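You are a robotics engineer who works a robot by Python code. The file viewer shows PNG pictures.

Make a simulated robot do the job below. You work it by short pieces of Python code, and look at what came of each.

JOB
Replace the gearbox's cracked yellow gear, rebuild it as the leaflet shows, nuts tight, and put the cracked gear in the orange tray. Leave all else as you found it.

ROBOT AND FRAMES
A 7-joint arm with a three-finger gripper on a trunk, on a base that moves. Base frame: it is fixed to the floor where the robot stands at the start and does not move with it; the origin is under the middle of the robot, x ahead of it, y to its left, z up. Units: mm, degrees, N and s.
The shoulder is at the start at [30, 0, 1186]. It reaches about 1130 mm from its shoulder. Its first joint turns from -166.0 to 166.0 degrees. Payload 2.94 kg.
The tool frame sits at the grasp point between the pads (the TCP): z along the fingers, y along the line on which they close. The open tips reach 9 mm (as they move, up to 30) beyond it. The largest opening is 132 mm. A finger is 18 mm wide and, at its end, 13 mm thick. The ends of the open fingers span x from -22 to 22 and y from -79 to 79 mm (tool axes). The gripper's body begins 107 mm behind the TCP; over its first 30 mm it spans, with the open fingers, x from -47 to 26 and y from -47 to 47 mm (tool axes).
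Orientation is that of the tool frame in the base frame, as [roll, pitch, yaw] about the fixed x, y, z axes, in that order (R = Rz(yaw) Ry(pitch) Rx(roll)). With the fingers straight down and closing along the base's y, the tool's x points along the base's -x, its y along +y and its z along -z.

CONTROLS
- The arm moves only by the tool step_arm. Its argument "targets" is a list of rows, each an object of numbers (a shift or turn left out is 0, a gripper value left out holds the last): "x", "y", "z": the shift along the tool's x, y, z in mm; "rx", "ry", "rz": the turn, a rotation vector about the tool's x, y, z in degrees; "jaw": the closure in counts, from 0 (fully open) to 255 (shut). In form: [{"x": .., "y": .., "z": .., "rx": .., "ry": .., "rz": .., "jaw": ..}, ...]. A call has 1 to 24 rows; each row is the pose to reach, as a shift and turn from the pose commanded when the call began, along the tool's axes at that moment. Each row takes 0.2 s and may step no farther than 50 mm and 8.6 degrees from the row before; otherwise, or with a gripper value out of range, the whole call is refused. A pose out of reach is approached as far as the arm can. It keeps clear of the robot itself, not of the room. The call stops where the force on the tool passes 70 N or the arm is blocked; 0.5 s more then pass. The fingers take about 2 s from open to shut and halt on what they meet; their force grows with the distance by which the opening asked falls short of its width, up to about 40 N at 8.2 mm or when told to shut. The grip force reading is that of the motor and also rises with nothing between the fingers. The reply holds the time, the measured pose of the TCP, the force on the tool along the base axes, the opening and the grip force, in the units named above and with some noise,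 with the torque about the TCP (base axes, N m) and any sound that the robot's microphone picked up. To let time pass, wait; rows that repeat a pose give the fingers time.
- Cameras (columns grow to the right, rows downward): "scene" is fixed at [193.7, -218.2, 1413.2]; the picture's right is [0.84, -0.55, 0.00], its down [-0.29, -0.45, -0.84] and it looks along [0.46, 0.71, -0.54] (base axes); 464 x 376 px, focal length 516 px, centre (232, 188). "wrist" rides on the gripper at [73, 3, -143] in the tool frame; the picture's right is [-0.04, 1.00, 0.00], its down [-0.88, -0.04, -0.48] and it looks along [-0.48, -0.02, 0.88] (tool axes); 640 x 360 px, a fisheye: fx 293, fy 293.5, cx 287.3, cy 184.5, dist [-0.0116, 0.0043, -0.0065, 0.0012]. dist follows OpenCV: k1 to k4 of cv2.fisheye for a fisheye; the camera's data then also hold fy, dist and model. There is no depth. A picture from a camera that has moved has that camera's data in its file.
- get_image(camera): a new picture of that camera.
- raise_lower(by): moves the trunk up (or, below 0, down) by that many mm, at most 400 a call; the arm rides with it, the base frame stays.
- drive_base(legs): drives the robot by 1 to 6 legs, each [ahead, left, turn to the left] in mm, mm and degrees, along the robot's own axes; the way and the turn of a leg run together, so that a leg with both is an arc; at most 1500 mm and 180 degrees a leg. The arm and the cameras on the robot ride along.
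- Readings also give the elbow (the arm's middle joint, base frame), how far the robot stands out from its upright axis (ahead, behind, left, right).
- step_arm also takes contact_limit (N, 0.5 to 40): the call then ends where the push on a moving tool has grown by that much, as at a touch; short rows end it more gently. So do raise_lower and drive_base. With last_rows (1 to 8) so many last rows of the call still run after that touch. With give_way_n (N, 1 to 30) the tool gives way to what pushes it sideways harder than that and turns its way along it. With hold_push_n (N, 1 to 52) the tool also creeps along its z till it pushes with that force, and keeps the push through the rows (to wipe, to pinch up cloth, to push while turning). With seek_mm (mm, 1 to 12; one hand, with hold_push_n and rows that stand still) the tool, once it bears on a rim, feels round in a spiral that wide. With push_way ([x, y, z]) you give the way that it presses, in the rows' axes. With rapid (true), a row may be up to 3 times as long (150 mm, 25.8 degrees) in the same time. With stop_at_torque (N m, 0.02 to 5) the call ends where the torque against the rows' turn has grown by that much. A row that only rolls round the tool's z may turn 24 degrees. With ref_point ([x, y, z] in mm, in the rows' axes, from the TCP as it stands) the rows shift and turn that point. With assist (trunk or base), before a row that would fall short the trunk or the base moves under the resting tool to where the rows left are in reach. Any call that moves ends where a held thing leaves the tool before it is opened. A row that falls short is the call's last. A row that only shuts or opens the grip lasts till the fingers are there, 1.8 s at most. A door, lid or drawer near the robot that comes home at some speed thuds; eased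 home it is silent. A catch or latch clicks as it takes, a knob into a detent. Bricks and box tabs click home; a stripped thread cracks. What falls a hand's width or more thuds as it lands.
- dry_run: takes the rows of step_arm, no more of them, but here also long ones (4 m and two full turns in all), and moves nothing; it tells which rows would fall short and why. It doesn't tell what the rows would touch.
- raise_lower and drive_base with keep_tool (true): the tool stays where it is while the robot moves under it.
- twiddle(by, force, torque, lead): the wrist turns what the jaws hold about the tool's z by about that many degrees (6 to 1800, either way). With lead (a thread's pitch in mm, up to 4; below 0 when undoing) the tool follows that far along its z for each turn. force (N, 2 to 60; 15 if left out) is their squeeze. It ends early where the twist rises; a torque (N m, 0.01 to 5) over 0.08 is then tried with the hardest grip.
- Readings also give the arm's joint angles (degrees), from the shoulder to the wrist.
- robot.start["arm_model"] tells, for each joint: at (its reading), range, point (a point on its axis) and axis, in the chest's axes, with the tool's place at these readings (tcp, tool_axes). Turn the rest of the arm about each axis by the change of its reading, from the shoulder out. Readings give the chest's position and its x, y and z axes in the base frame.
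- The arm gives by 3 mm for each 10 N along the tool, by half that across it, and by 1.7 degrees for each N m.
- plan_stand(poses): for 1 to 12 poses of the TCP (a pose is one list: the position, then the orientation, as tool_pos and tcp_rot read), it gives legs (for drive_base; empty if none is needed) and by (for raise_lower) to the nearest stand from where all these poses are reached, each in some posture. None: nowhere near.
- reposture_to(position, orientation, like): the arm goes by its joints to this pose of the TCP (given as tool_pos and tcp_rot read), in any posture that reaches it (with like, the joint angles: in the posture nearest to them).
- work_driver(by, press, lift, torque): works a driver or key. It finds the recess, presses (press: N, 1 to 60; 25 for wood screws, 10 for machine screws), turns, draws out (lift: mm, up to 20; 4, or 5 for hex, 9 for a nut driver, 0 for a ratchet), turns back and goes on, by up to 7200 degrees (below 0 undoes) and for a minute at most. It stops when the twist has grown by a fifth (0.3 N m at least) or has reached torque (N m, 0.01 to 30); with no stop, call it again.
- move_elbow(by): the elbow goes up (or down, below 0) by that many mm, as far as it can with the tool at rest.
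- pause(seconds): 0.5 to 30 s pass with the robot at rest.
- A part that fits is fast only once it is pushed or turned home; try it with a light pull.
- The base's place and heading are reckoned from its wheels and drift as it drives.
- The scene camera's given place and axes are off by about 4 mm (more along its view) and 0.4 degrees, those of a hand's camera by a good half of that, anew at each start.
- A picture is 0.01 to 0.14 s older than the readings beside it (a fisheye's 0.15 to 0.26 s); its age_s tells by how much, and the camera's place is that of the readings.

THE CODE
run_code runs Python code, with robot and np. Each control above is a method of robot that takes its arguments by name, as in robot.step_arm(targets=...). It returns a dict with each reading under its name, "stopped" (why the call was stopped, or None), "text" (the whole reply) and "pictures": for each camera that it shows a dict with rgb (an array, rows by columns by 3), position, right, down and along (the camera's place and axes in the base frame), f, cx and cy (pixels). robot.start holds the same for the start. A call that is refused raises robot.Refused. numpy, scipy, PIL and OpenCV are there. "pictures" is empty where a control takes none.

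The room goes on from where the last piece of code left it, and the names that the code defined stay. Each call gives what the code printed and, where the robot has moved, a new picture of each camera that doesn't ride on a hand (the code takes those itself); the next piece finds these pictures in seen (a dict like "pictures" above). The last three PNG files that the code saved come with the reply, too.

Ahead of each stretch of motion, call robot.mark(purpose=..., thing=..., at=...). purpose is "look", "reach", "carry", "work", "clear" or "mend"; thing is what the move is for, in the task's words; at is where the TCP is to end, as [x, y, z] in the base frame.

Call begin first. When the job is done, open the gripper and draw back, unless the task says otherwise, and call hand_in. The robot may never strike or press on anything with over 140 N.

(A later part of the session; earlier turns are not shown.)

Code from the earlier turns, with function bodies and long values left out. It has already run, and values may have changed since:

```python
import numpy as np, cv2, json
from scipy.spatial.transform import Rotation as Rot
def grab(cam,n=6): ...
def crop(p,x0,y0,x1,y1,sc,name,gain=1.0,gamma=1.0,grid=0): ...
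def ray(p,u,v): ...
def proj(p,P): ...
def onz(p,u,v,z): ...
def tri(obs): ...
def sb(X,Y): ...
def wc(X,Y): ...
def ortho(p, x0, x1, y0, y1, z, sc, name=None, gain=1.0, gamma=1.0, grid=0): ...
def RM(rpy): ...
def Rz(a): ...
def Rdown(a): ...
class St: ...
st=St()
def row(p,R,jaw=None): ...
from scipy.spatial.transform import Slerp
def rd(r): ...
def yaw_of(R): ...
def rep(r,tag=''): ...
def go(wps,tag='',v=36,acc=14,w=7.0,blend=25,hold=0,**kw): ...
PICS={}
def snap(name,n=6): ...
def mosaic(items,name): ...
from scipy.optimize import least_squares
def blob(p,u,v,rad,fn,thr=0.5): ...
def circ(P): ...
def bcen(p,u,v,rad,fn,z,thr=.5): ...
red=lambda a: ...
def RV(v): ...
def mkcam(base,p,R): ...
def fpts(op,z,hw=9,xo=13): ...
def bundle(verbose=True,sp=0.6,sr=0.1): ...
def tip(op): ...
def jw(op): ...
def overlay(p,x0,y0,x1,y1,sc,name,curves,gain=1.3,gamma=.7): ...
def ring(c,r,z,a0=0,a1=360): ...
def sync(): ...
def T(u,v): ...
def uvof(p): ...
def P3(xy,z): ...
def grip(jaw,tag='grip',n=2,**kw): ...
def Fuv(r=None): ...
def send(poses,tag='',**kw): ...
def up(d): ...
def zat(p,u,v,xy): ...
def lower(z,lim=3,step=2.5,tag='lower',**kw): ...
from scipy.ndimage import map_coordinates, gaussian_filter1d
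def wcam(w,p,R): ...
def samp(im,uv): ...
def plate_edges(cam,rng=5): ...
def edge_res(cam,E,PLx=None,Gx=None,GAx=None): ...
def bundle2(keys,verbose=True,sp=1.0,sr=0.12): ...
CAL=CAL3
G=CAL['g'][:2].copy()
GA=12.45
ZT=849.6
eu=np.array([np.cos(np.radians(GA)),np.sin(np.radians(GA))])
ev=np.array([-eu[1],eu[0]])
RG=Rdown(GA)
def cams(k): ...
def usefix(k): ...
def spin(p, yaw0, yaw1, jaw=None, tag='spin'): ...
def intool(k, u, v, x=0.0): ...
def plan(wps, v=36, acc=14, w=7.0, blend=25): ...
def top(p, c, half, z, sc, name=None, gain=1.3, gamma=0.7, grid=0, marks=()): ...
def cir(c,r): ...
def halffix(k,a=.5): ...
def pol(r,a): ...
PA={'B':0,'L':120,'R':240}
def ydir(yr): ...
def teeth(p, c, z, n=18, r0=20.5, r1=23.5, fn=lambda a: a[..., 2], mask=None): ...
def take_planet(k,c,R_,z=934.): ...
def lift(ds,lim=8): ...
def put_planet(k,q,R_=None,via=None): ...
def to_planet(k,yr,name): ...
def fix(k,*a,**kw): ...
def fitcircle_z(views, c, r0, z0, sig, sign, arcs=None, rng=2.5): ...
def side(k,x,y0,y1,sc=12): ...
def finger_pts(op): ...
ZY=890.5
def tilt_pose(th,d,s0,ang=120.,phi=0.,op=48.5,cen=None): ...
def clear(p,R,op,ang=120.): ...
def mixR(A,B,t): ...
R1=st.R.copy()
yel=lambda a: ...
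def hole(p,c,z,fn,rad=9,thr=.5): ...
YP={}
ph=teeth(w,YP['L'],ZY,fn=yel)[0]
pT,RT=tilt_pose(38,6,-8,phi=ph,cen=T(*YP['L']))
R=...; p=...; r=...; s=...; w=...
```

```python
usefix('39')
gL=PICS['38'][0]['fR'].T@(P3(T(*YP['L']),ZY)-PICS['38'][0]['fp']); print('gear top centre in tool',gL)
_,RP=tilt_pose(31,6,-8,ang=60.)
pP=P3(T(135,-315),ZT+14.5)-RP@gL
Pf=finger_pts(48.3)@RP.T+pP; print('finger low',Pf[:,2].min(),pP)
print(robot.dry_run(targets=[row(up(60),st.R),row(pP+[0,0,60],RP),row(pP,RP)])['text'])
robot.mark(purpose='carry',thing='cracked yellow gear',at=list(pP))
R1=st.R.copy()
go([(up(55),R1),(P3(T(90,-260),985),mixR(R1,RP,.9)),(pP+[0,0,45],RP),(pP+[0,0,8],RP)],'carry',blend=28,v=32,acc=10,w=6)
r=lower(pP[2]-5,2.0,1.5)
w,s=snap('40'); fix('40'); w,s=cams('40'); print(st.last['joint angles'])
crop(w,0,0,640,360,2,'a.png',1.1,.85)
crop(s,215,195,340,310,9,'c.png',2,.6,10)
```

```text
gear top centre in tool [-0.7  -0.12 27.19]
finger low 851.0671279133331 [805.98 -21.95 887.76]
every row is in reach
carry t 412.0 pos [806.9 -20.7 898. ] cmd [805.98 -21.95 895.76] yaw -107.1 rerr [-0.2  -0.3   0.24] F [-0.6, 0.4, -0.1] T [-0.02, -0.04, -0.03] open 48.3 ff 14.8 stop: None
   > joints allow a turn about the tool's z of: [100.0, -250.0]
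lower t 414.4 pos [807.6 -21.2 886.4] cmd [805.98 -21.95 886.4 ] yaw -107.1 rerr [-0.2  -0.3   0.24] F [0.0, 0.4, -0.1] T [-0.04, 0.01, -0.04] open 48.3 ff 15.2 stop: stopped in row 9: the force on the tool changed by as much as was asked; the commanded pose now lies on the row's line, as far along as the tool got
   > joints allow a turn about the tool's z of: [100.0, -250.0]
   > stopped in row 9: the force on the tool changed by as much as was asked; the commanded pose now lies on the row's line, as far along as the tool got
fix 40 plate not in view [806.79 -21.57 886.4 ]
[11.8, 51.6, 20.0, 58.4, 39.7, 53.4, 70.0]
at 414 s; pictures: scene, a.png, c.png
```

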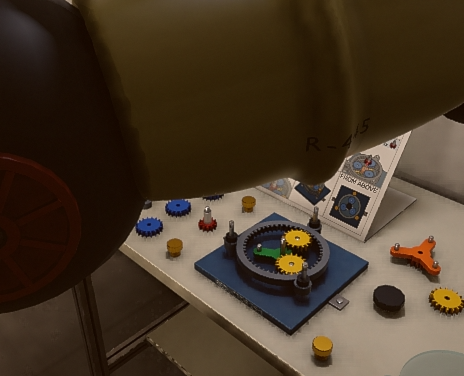

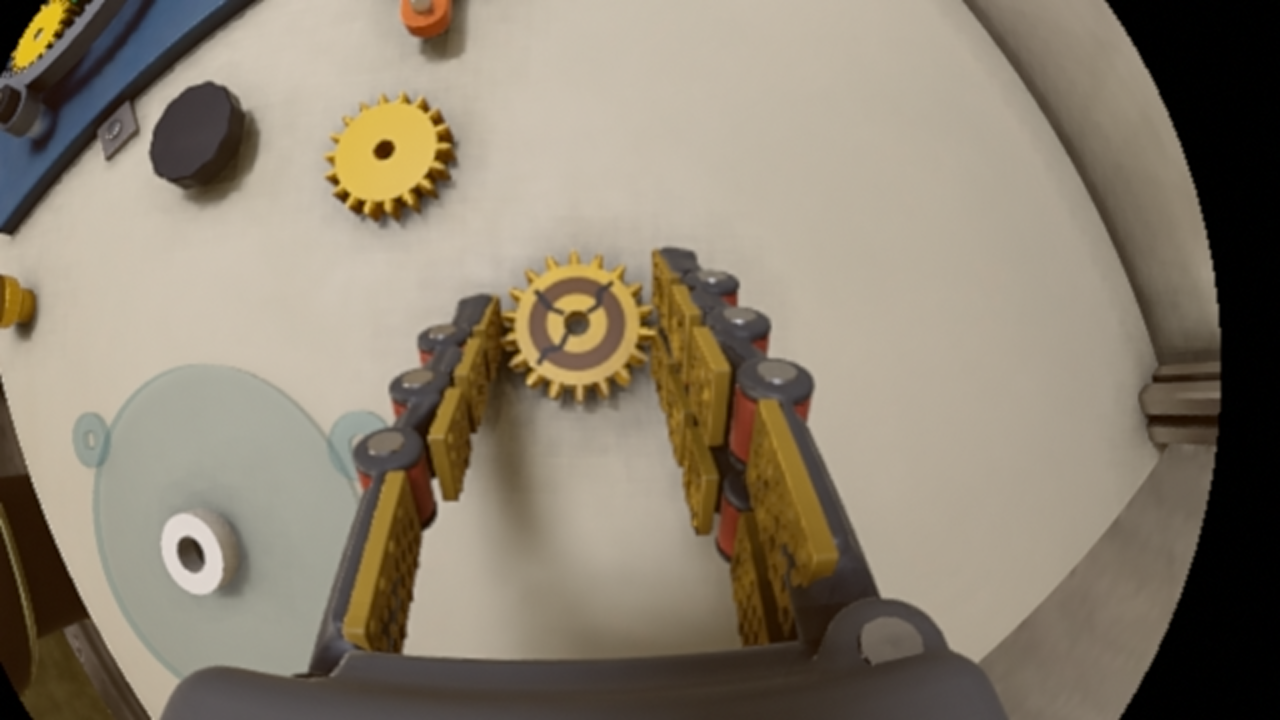

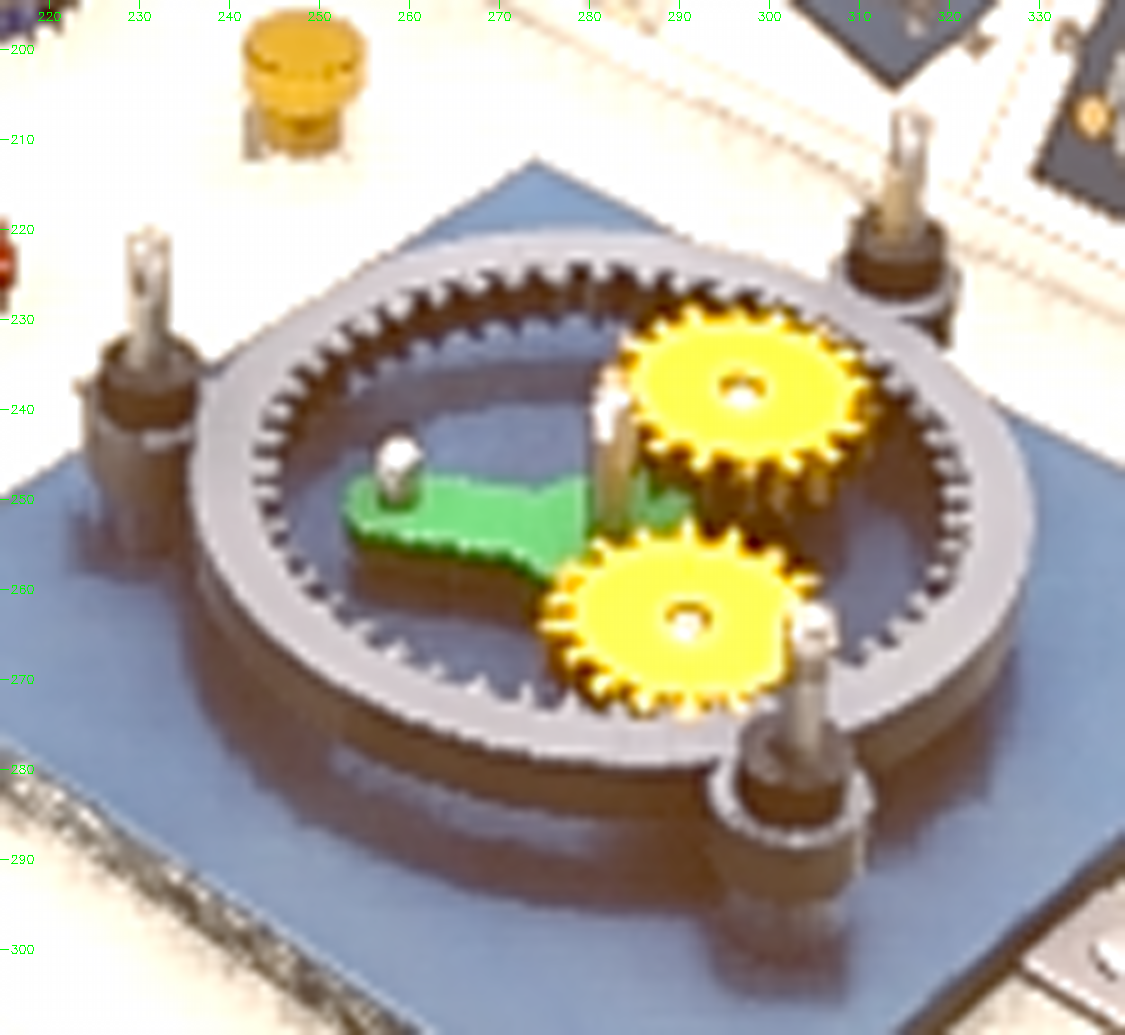

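```python
halffix('40',1.0); CRK=dict(put=(st.p.copy(),st.R.copy()))
robot.mark(purpose='clear',thing='cracked yellow gear',at=list(up(30)))
send([(up(.6),st.R,jw(60))]*2,'open')
SPc=np.array([110.7,-224.7]); yr=-102
c=T(*(SPc-.75*ydir(yr))); RS=Rdown(GA+yr); R1=st.R.copy()
robot.mark(purpose='reach',thing='new yellow gear',at=[*c,885.7])
go([(up(30),R1,None),(P3(c+[0,-12],935),mixR(R1,RS,.92),None),(P3(c,912),RS,None)],'to spare',blend=20,w=6,hold=2)
w,s=snap('41'); fix('41'); w,s=cams('41')
def gearfit(p,c,z,fn,r=19.2,n=18,rng=2.0):
    # centre, radius and tooth phase of a gear's top face, from the root circle between the teeth
    c=np.array(c,float); im=fn(np.asarray(p['rgb'],float))
    for it in range(3):
        ph=teeth(p,c,z,fn=fn)[0]; Q=[];Wt=[]
        for a in (ph+10+20*np.arange(18))[:,None]+np.array([-2,0,2]):
            rs=np.arange(r-rng-1.5,r+rng+1.5,.1); pr=0
            for aa in a:
                XY=G+np.array([c+pol(x,aa) for x in rs])@np.array([eu,ev]); uv=proj(p,np.c_[XY,np.full(len(XY),z)]); pr=pr+map_coordinates(im,[uv[:,1],uv[:,0]],order=3,mode='nearest')
            g=-gaussian_filter1d(pr,3,order=1); g[:12]=0;g[-12:]=0; k=np.argmax(g); Q.append(c+pol(rs[k],a[1])); Wt.append(g[k])
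        Q=np.array(Q); so=least_squares(lambda x:np.hypot(*(Q-x[:2]).T)-x[2],[*c,r],loss='cauchy',f_scale=.2); c=so.x[:2]
    return c,so.x[2],teeth(p,c,z,fn=fn)[0],np.median(np.abs(so.fun))
lum=lambda a:a[...,0]*.5+a[...,1]*.5
print(gearfit(w,SPc,860.6,yel)); print('hole',hole(w,SPc,860.6,lambda a:-yel(a),9))
print('ref',gearfit(cams('37')[0],YP['R'],ZY,yel),gearfit(cams('36')[0],YP['R'],ZY,yel),gearfit(cams('36')[0],YP['L'],ZY,yel))
crop(w,0,0,640,360,2,'a.png',1.1,.85)
top(w,SPc,32,860.6,14,'c.png',1,.8,5,[cir(SPc,19.2)])
```

```text
open t 415.3 pos [808.1 -20.7 886.4] cmd [806.79 -21.57 887.  ] yaw -107.1 rerr [0.03 0.08 0.05] F [0.0, -0.8, 0.4] T [0.05, 0.03, -0.01] open 60.6 ff 0.1 stop: None
   > joints allow a turn about the tool's z of: [100.0, -250.0]
to spare t 418.5 pos [765.6  73.5 913.1] cmd [765.96  73.8  912.  ] yaw -89.8 rerr [ 0.2   0.2  -0.25] F [0.6, -0.2, 0.1] T [-0.01, 0.0, -0.04] open 60.6 ff 0.0 stop: None
   > mean force: [0.01, -0.1, -0.12]
   > joints allow a turn about the tool's z of: [70.0, -260.0]
fix 41 n 51 [np.int64(0), np.int64(15), np.int64(0), np.int64(36)] rms 0.05 p [765.63  76.33 913.08] d [ 0.03  2.83 -0.02  0.02  0.01 -0.08] sd [1.22 0.45 1.06]
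(array([ 110.48, -224.13]), np.float64(19.591176156180428), np.float64(7.2198215522212195), np.float64(0.113694213447328))
hole (array([ 110.52, -223.88]), np.float64(3.9601546613097045), np.float64(0.22761448952707763))
ref (array([-18.98, -32.79]), np.float64(19.62593869449489), np.float64(-0.32512305348381176), np.float64(0.09454308982471105)) (array([-19.16, -32.83]), np.float64(19.707090314217258), np.float64(-0.5158684211524279), np.float64(0.11347638376582658)) (array([-19.1,  32. ]), np.float64(19.96006080611816), np.float64(-1.0342039605222564), np.float64(0.13253964339659596))
at 419 s; pictures: scene, a.png, c.png
```

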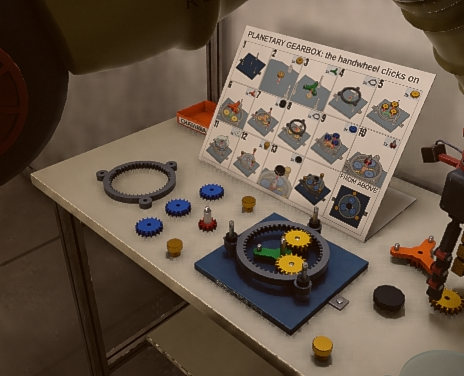

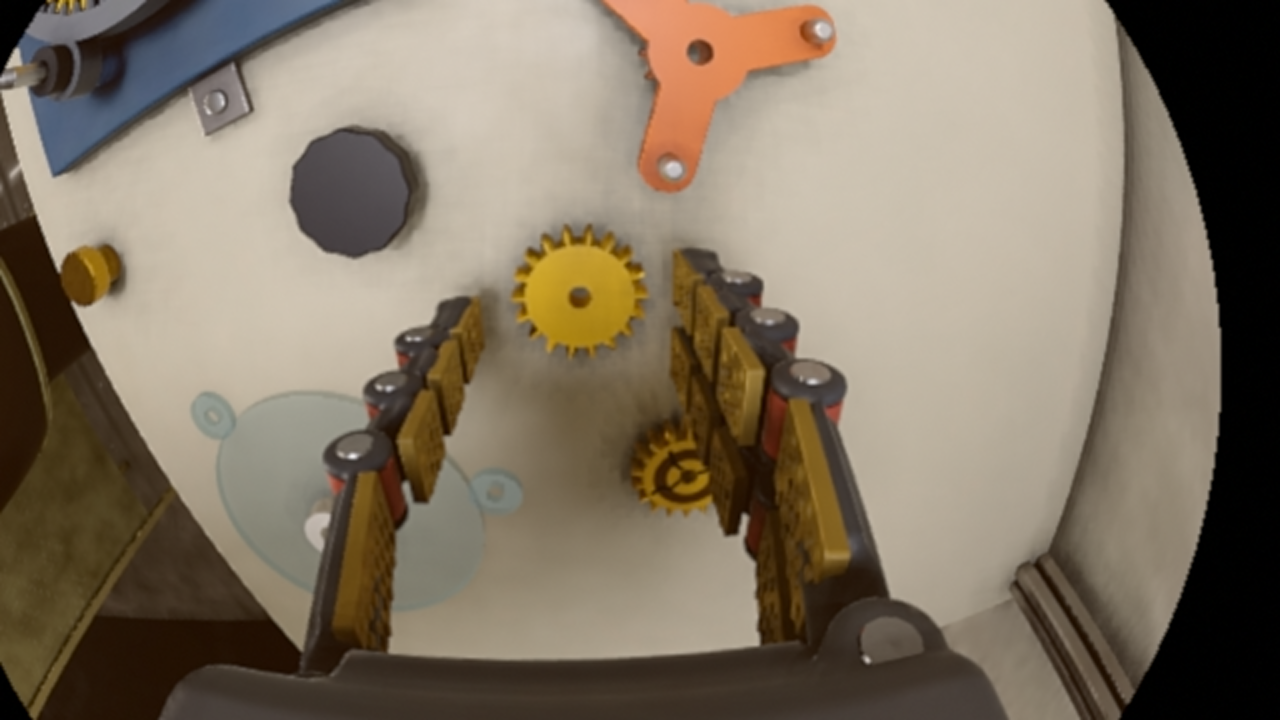

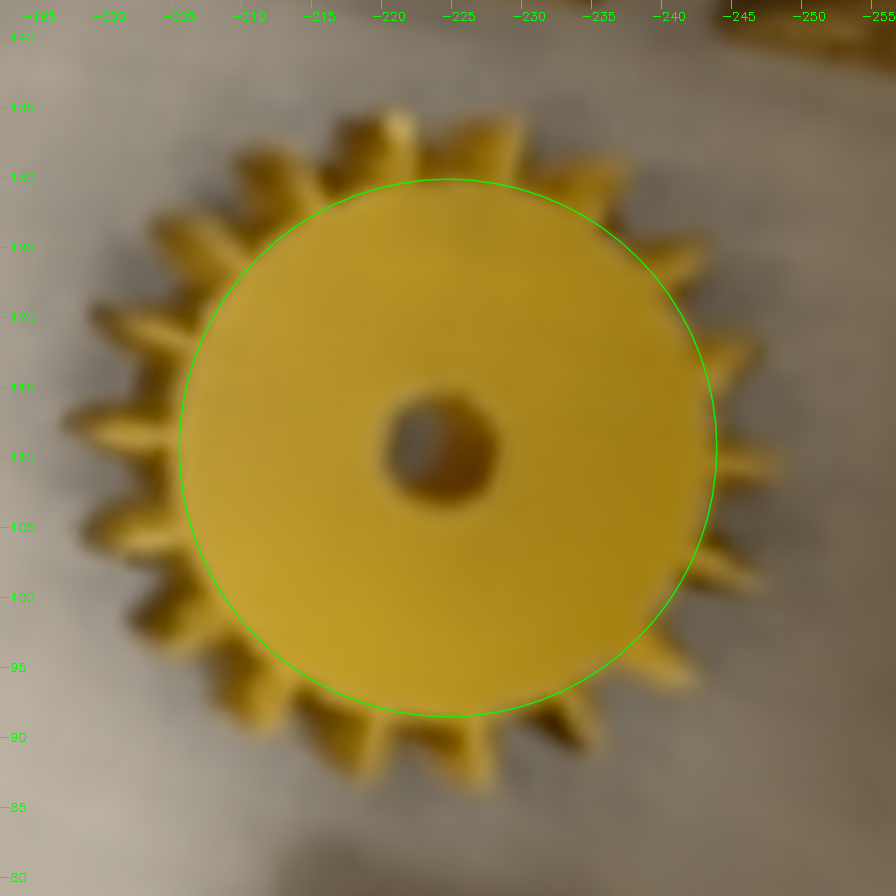

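```python
halffix('41',.8)
SPc=np.array([110.55,-224.35]); yr=-102.8; RS=Rdown(GA+yr); c=T(*(SPc-.75*ydir(yr)))
go([(P3(c,885.7),RS)],'down',v=12,acc=8,hold=1)
w,s=snap('42'); fix('42'); w,s=cams('42')
TC=lambda w:mkcam(w,CAL['Mp'],CAL['MR'])
def gear_in_tool(k,fn,z0=25.,r=19.3):
    # top face of a gear between the fingers, in tool axes: centre x,y, radius if it lay at z0, tooth phase
    w=PICS[k][0]; p=P3(G,900.); cam=wcam(w,p,RG)
    c,rr,ph,e=gearfit(cam,(0,0),900-z0,fn); return np.array([-c[0],c[1]]),rr,ph,e
for z0 in (24,25,26): print(z0,gear_in_tool('42',yel,z0))
print('blue ref (top at %.1f)'%(PICS['gL'][0]['fp'][2]-912.5),gear_in_tool('pL',lambda a:a[...,2]-a[...,0],PICS['gL'][0]['fp'][2]-912.5))
crop(w,220,100,360,220,8,'a.png',1.2,.8,10)
```

```text
down t 419.6 pos [766.   71.5 885.7] cmd [765.74  74.12 885.7 ] yaw -89.8 rerr [0.2  0.2  0.55] F [-0.8, -0.5, -0.4] T [0.01, -0.04, 0.01] open 60.6 ff 0.0 stop: None
   > joints allow a turn about the tool's z of: [70.0, -260.0]
fix 42 plate not in view [765.87  72.81 885.7 ]
24 (array([2.15, 0.76]), np.float64(19.223694856598712), np.float64(9.42922556388359), np.float64(0.09043460314921248))
25 (array([1.73, 0.75]), np.float64(19.33632516019596), np.float64(9.4432041415794), np.float64(0.07375228082960206))
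26 (array([1.29, 0.73]), np.float64(19.447068791730914), np.float64(9.451612645558784), np.float64(0.09778052540361593))
blue ref (top at 20.5) (array([-0.75,  0.56]), np.float64(19.600105551847715), np.float64(9.18448647909163), np.float64(0.06469988492095347))
at 420 s; pictures: scene, a.png
```

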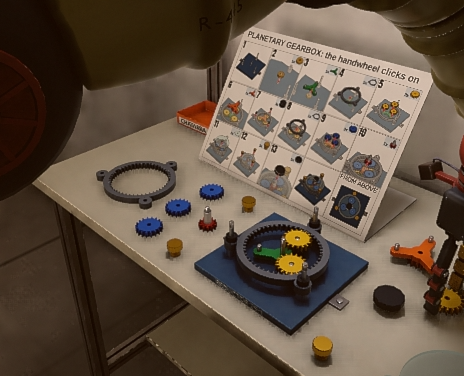

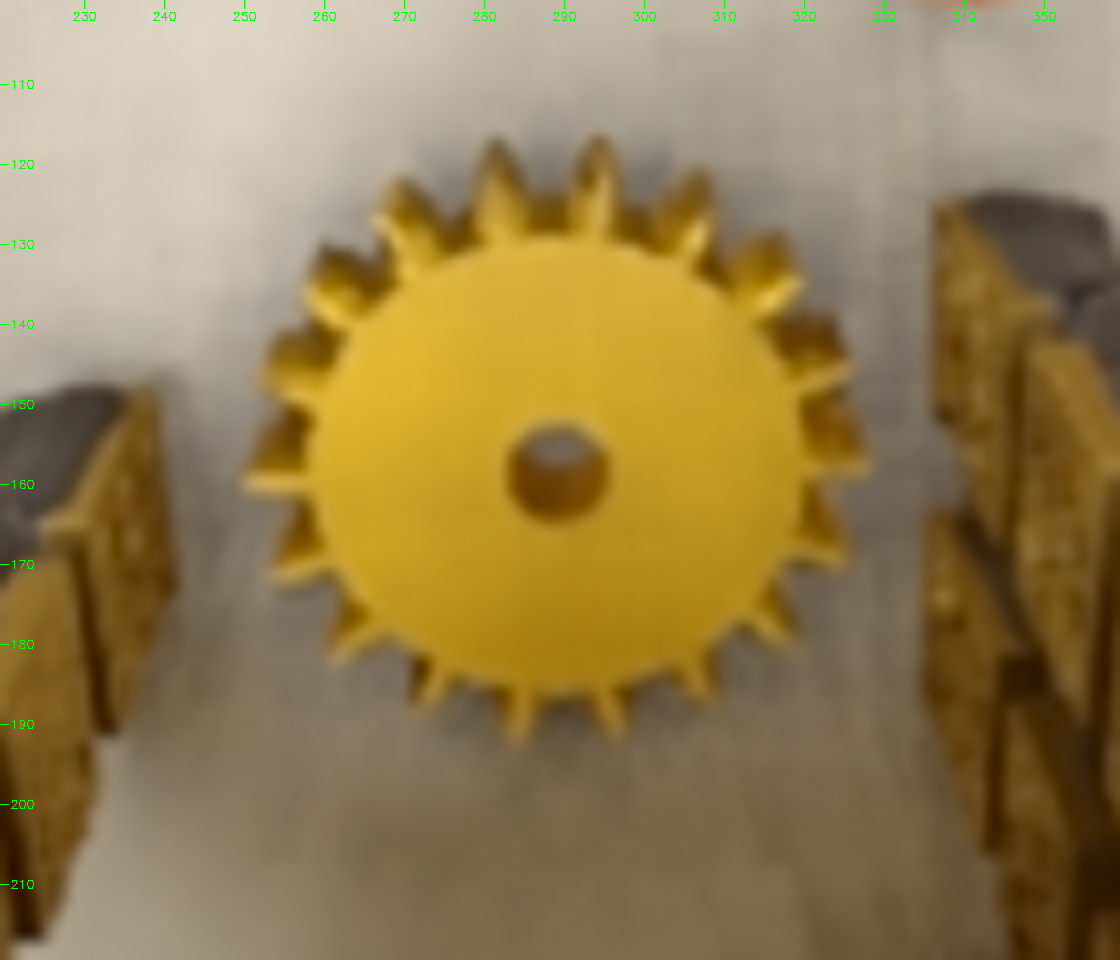

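```python
def relpose(k0,k1,patches,half=14,sc=6):
    # refine the pose of picture k1 against picture k0 by matching flat patches (u,v,z)
    w0=cams(k0)[0]; w=PICS[k1][0]; obs=[]
    p,R=w['fp'].copy(),w['fR'].copy()
    for it in range(2):
        w1=wcam(w,p,R); obs=[]
        for pt in patches:
            u,v,z=pt[:3]; h=pt[3] if len(pt)>3 else half
            A=top(w0,(u,v),h,z,sc,None,1,.7).astype(np.float32); B=top(w1,(u,v),h+5,z,sc,None,1,.7).astype(np.float32)
            m=cv2.matchTemplate(B,A,cv2.TM_CCOEFF_NORMED); _,mx,_,(j,i)=cv2.minMaxLoc(m)
            if not(0<i<m.shape[0]-1 and 0<j<m.shape[1]-1): continue
            di=.5*(m[i-1,j]-m[i+1,j])/(m[i-1,j]-2*m[i,j]+m[i+1,j]); dj=.5*(m[i,j-1]-m[i,j+1])/(m[i,j-1]-2*m[i,j]+m[i,j+1])
            du=5-(i+di)/sc; dv=5-(j+dj)/sc; obs.append((P3(T(u,v),z),proj(w1,P3(T(u+du,v+dv),z))[0],mx))
        f=lambda x:np.concatenate([(x[:3])/1.5,x[3:]/.15]+[(proj(wcam(w,w['fp']+x[:3],RV(x[3:])@w['fR']),P)[0]-uv)/.2 for P,uv,mx in obs])
        so=least_squares(f,np.zeros(6),loss='soft_l1'); p=w['fp']+so.x[:3]; R=RV(so.x[3:])@w['fR']
    print('rel',k1,p,so.x,'sd',np.sqrt(np.diag(np.linalg.inv(so.jac.T@so.jac)))[:3],'ncc',[round(o[2],2) for o in obs],'res',so.fun[6:]*.2); return p,R
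w0=cams('41')[0]
cH=uvof(onz(w0,350.2,25.8,870.5)); pR_=uvof(onz(w0,336,84.3,881)); hwc=uvof(onz(w0,175,96,867.3)); ck=uvof(onz(w0,343.5,237.7,860)); print(cH,pR_,hwc,ck)
p,R=relpose('41','42',[(110.5,-224.3,860,26),(*cH,870.5,10),(*pR_,881,5),(*hwc,867.3,25),(0,-111,852,13)])
w,s=cams('42')
P=fpts(60.6,tip(60.6))@R.T+p
overlay(s,405,265,464,325,16,'b.png',[(P[[0,1]],(0,255,0)),(P[[2,5]],(0,255,0)),(np.array([[9,-30.3,28.7],[9,-42.5,27],[-9,-42.5,27],[-9,-30.3,28.7]])@R.T+p,(255,0,0)),(ring(T(110.5,-224.3),19.5,860),(0,255,255))],1.5,.7)
crop(w,0,0,640,360,2,'a.png',1.1,.85)
```

```text
[ 167.52 -150.72] [ 149.35 -183.49] [  46.77 -164.32] [ 135.14 -314.09]
rel 42 [765.78  73.53 888.17] [-0.09  0.72  2.47  0.04 -0.03 -0.03] sd [0.09 0.09 0.24] ncc [0.96, 0.98, 0.98, 0.99, 0.97] res [ 0.01  0.05 -0.01 -0.13 -0.05  0.09  0.08  0.01 -0.03 -0.06]
at 420 s; pictures: b.png, a.png
```

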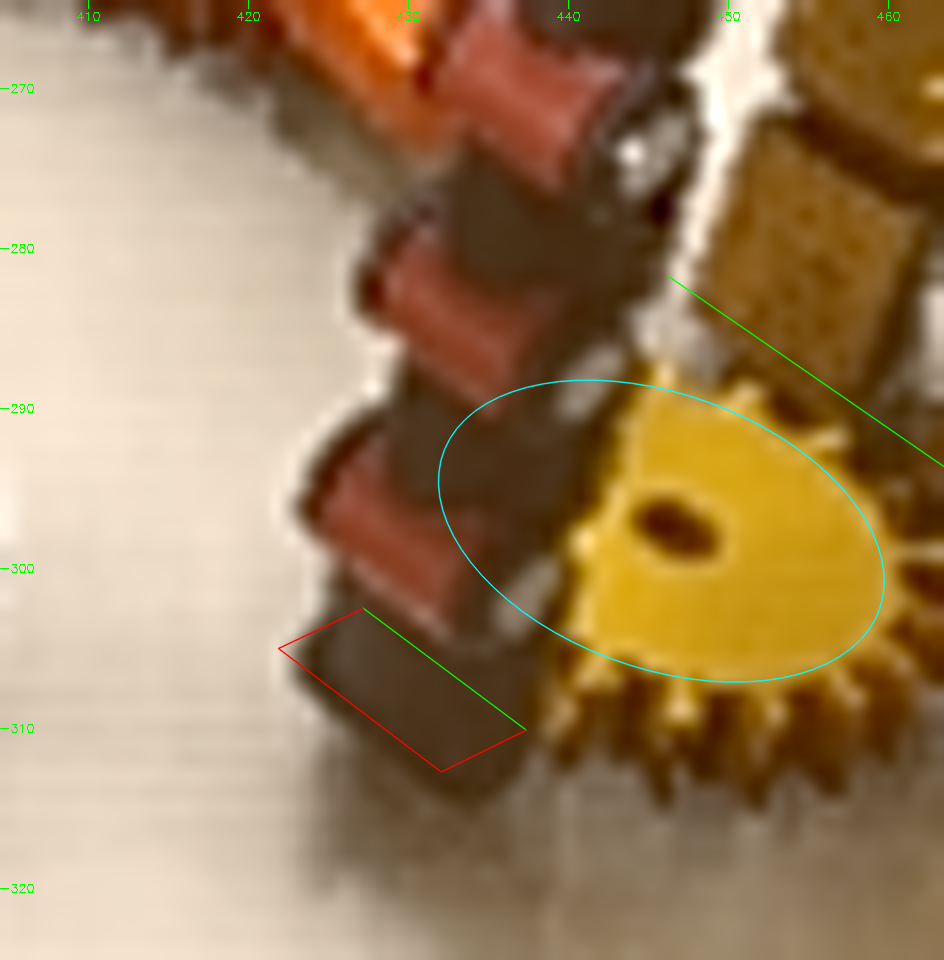

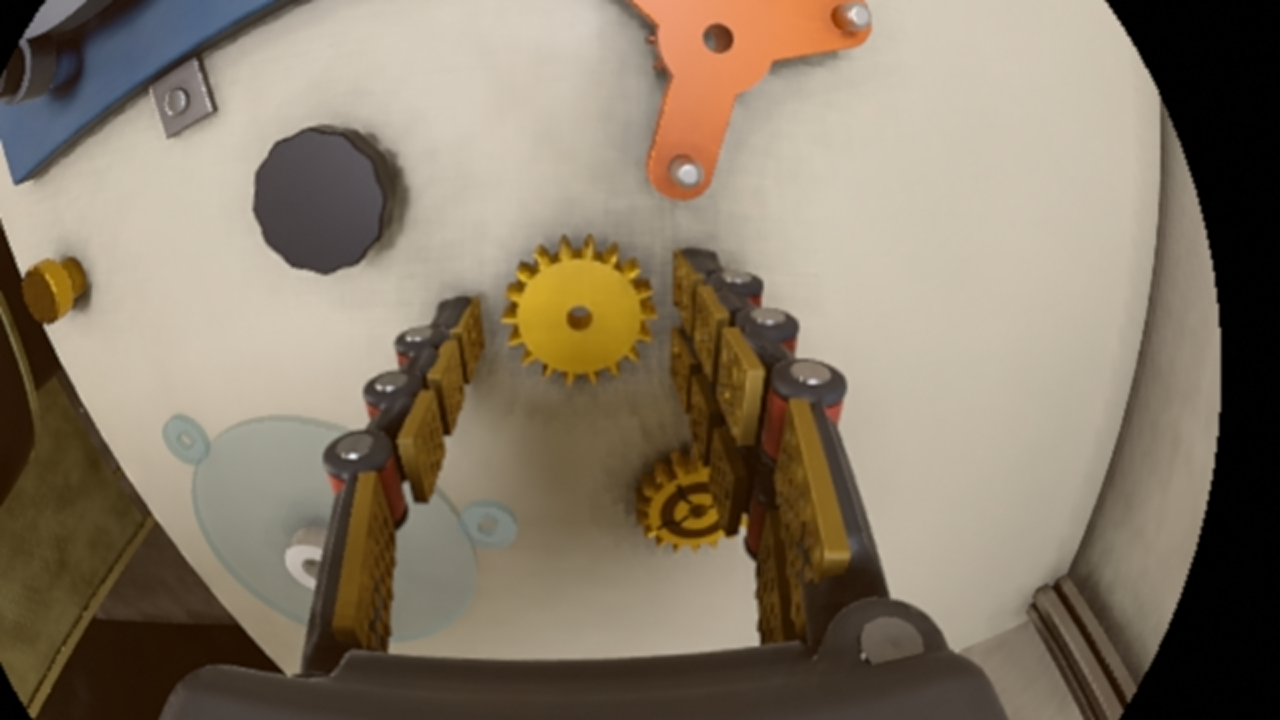

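```python
def settle(k):
    r=robot.pause(seconds=.5); rd(r); snap(k); return fix(k)
settle('42')
p,R=relpose('41','42',[(110.5,-224.3,860,26),(*cH,870.5,10),(*pR_,881,5),(*hwc,867.3,25),(0,-111,852,13)])
for z0 in (25,26): print(z0,gear_in_tool('42',yel,z0))
print(st.mp,st.p)
```

```text
fix 42 n 33 [np.int64(0), np.int64(0), np.int64(0), np.int64(33)] rms 0.04 p [765.73  73.69 886.32] d [-0.27  1.99  0.42  0.01  0.03 -0.08] sd [1.53 0.75 1.57]
rel 42 [765.3   73.72 886.08] [-0.43  0.03 -0.23 -0.01 -0.08  0.03] sd [0.1  0.1  0.26] ncc [0.94, 0.98, 0.98, 0.99, 0.97] res [ 0.05  0.09 -0.09 -0.25 -0.03  0.14  0.09  0.02  0.   -0.09]
25 (array([0.78, 1.2 ]), np.float64(19.60227631344101), np.float64(9.39269328312399), np.float64(0.09054616675813065))
26 (array([0.32, 1.21]), np.float64(19.702782547199178), np.float64(9.39619558436992), np.float64(0.09300121569682496))
[766.   71.7 885.9] [765.74  74.12 885.7 ]
at 420 s; pictures: scene
```

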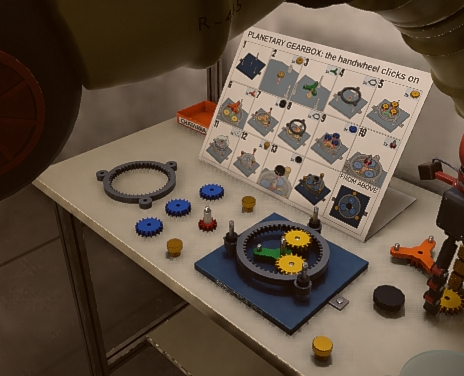

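```python
r=grip(jw(41.5),n=3); print(Fuv())
snap('43'); gi=gear_in_tool('43',yel,25.5); print(gi)
if 45<r['opening']<50:
    def seat_pose(c,phase,gi,yr0,z):
        yr=yr0+((phase-gi[2]-yr0+10)%20-10); R=Rdown(GA+yr)
        return P3(T(*c)-(R@[gi[0][0],gi[0][1],0])[:2],z),R,yr
    pS,RS2,yr=seat_pose(YP['L'],-1.0,gi,-70,931); print(pS,yr)
    robot.mark(purpose='carry',thing='new yellow gear',at=[*pS[:2],922])
    R1=st.R.copy()
    go([(up(40),R1),(P3(T(90,-185),982),mixR(R1,RS2,.2)),(P3(pS[:2]+[10,-14],978),RS2),(P3(pS,955),RS2),(pS,RS2)],'carry',blend=22,v=32,acc=10,hold=3)
    w,s=snap('44'); p,R=fix('44'); w,s=cams('44'); gi=gear_in_tool('44',yel,25.5); print(gi)
    print('gear at',uvof(p+R@[*gi[0],36]),'phase',(gi[2]+yaw_of(R)-GA+10)%20-10)
    crop(w,170,40,410,290,5,'a.png',1.5,.7,10)
    crop(s,215,185,340,300,10,'c.png',2,.6,10)
```

```text
grip t 421.7 pos [765.9  71.4 886.2] cmd [765.74  74.12 885.7 ] yaw -90.3 rerr [-0.   -0.3   0.05] F [-0.4, -0.7, 2.7] T [-0.04, 0.04, 0.0] open 47.8 ff 23.4 stop: None
   > mean force: [-0.05, 0.08, 0.74]
   > joints allow a turn about the tool's z of: [70.0, -260.0]
[-0.03  0.09  0.74]
(array([0.47, 0.5 ]), np.float64(19.552124250717217), np.float64(9.905919416008114), np.float64(0.05639755799660229))
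[584.47 295.76 931.  ] -70.90591941600812
carry t 425.6 pos [584.3 292.8 931. ] cmd [584.47 295.76 931.  ] yaw -58.2 rerr [ 0.14 -0.03  0.26] F [0.3, -0.2, -1.0] T [0.0, 0.01, 0.0] open 47.8 ff 23.1 stop: None
   > mean force: [0.0, 0.26, -0.25]
   > joints allow a turn about the tool's z of: [80.0, -250.0]
fix 44 n 158 [np.int64(28), np.int64(59), np.int64(50), np.int64(21)] rms 0.10 p [583.69 293.98 930.99] d [-0.61  1.18 -0.01  0.05  0.01 -0.05] sd [0.25 0.2  0.2 ]
(array([0.41, 0.5 ]), np.float64(19.61107464793473), np.float64(-9.36434076492047), np.float64(0.1019228890564321))
gear at [-20.18  30.42] phase -0.05940347089911313
at 426 s; pictures: scene, a.png, c.png
```

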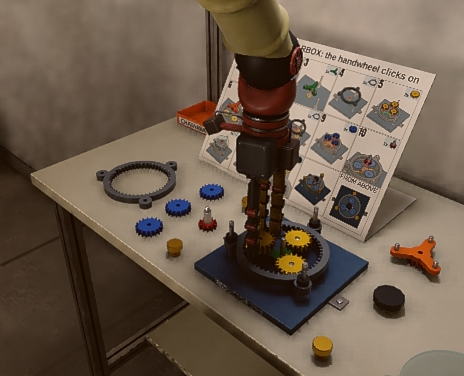

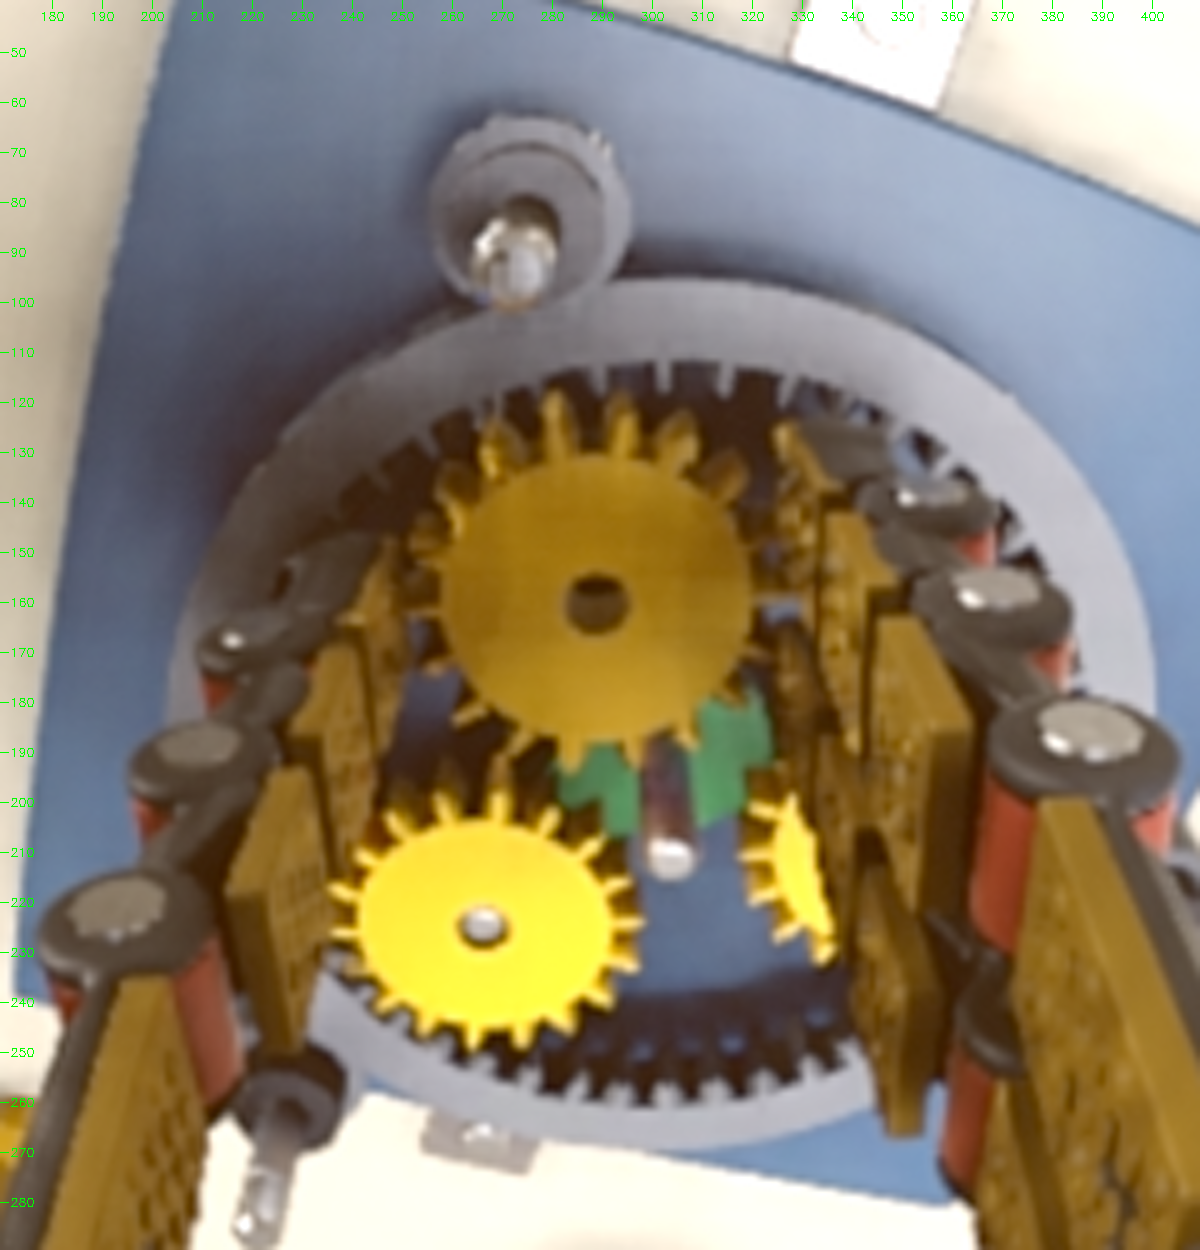

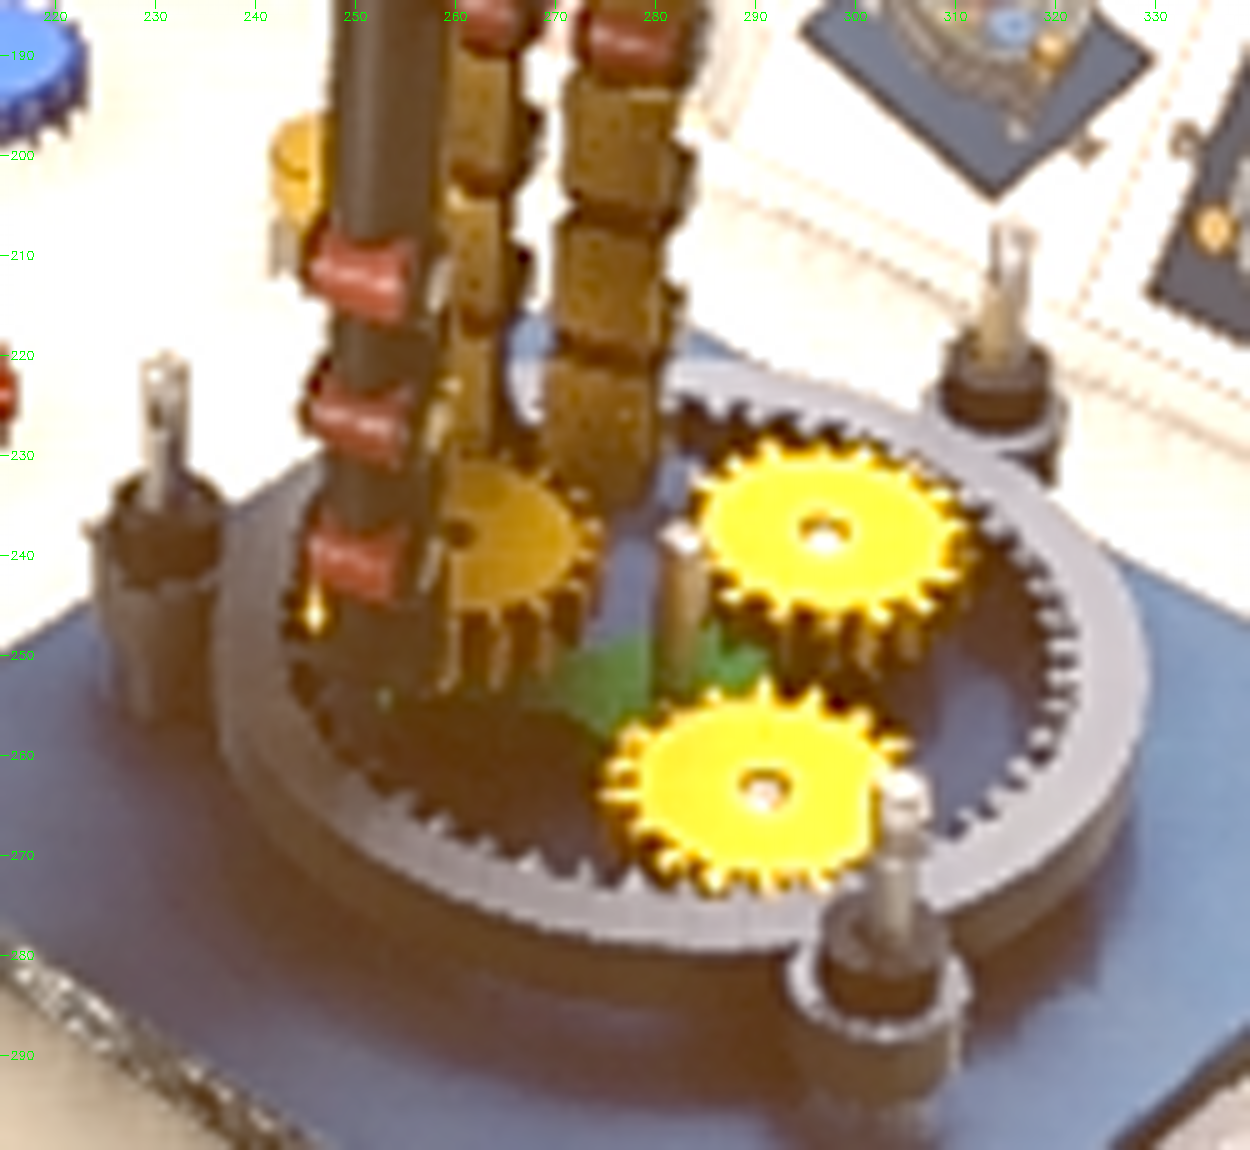

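```python
w,s=cams('44')
print('R gear',gearfit(w,YP['R'],ZY,yel)[:3],'pin',uvof(onz(w,266.3,224.4,889.6)),'centre pin',uvof(onz(w,303.9,211.3,911)),'stud L',uvof(onz(w,273,92.5,928))-pol(82.9,120))
def gear_at(k,gi,depth=36.):
    w=PICS[k][0]; return uvof(w['fp']+w['fR']@[*gi[0],depth]),(gi[2]+yaw_of(w['fR'])-GA+10)%20-10
def nudge(duv,dz=0,dyaw=0):
    return st.p+np.r_[duv[0]*eu+duv[1]*ev,dz],Rz(dyaw)@st.R
gi=(np.array([.44,.5]),19.6,10.3)
a,ph=gear_at('44',gi); e=YP['L']-a
p1,R1=nudge(e,-3.8,-1.0-ph)
send([((st.p+p1)/2,R1,None)]+[(p1,R1,None)]*3,'align')
snap('45'); p,R=fix('45'); print(gear_at('45',gi),YP['L'],Fuv())
```

```text
R gear (array([-18.65, -32.66]), np.float64(20.064293789889913), np.float64(-0.0009929122379330512)) pin [-18.83 -32.29] centre pin [-0.7   0.78] stud L [0.01 0.68]
align t 426.5 pos [584.1 295.1 926.5] cmd [585.22 297.44 927.2 ] yaw -58.9 rerr [0.09 0.05 0.16] F [-0.5, 0.0, 0.3] T [0.0, 0.01, 0.03] open 47.8 ff 23.3 stop: None
   > mean force: [0.43, -0.29, -0.49]
   > joints allow a turn about the tool's z of: [80.0, -260.0]
fix 45 n 160 [np.int64(28), np.int64(60), np.int64(50), np.int64(22)] rms 0.08 p [584.33 295.65 927.25] d [ 0.23  0.55  0.75  0.01 -0.01  0.07] sd [0.23 0.18 0.18]
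(array([-19.24,  31.88]), np.float64(-0.9823398790350097)) [-19.09  31.93] [ 0.36 -0.38 -0.49]
at 427 s; pictures: scene
```

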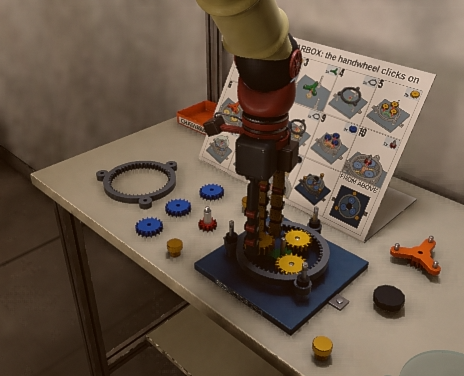

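```python
p1,R1=nudge((.55,.3),0)
zs=[-.4,-1.2,-2,-3,-4,-5,-5.8,-6.6,-7.4]
r=send([(p1+[0,0,d],R1,None) for d in zs],'insert',contact_limit=2.5)
p,R=settle('46'); w,s=cams('46'); gi2=gear_in_tool('46',yel,25.5); print(gi2,gear_at('46',gi),Fuv())
crop(w,170,40,410,290,5,'a.png',1.5,.7,10)
crop(s,215,185,340,300,10,'c.png',2,.6,10)
```

```text
insert t 428.4 pos [585.1 294.8 922.9] cmd [585.69 297.85 922.9 ] yaw -58.8 rerr [0.12 0.19 0.26] F [0.1, 0.3, -0.4] T [0.04, 0.0, 0.02] open 47.8 ff 23.3 stop: stopped in row 7: the force on the tool changed by as much as was asked; the commanded pose now lies on the row's line, as far along as the tool got
   > joints allow a turn about the tool's z of: [80.0, -260.0]
   > stopped in row 7: the force on the tool changed by as much as was asked; the commanded pose now lies on the row's line, as far along as the tool got
fix 46 n 163 [np.int64(29), np.int64(63), np.int64(50), np.int64(21)] rms 0.09 p [584.53 295.46 923.34] d [-0.77  0.56  0.44  0.1   0.04  0.12] sd [0.24 0.19 0.18]
(array([0.36, 0.57]), np.float64(19.564543015031987), np.float64(-9.627535474273577), np.float64(0.06367410899777859)) (array([-19.11,  31.71]), np.float64(-0.9268171855889022)) [-0.6   0.47 -0.03]
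at 429 s; pictures: scene, a.png, c.png
```

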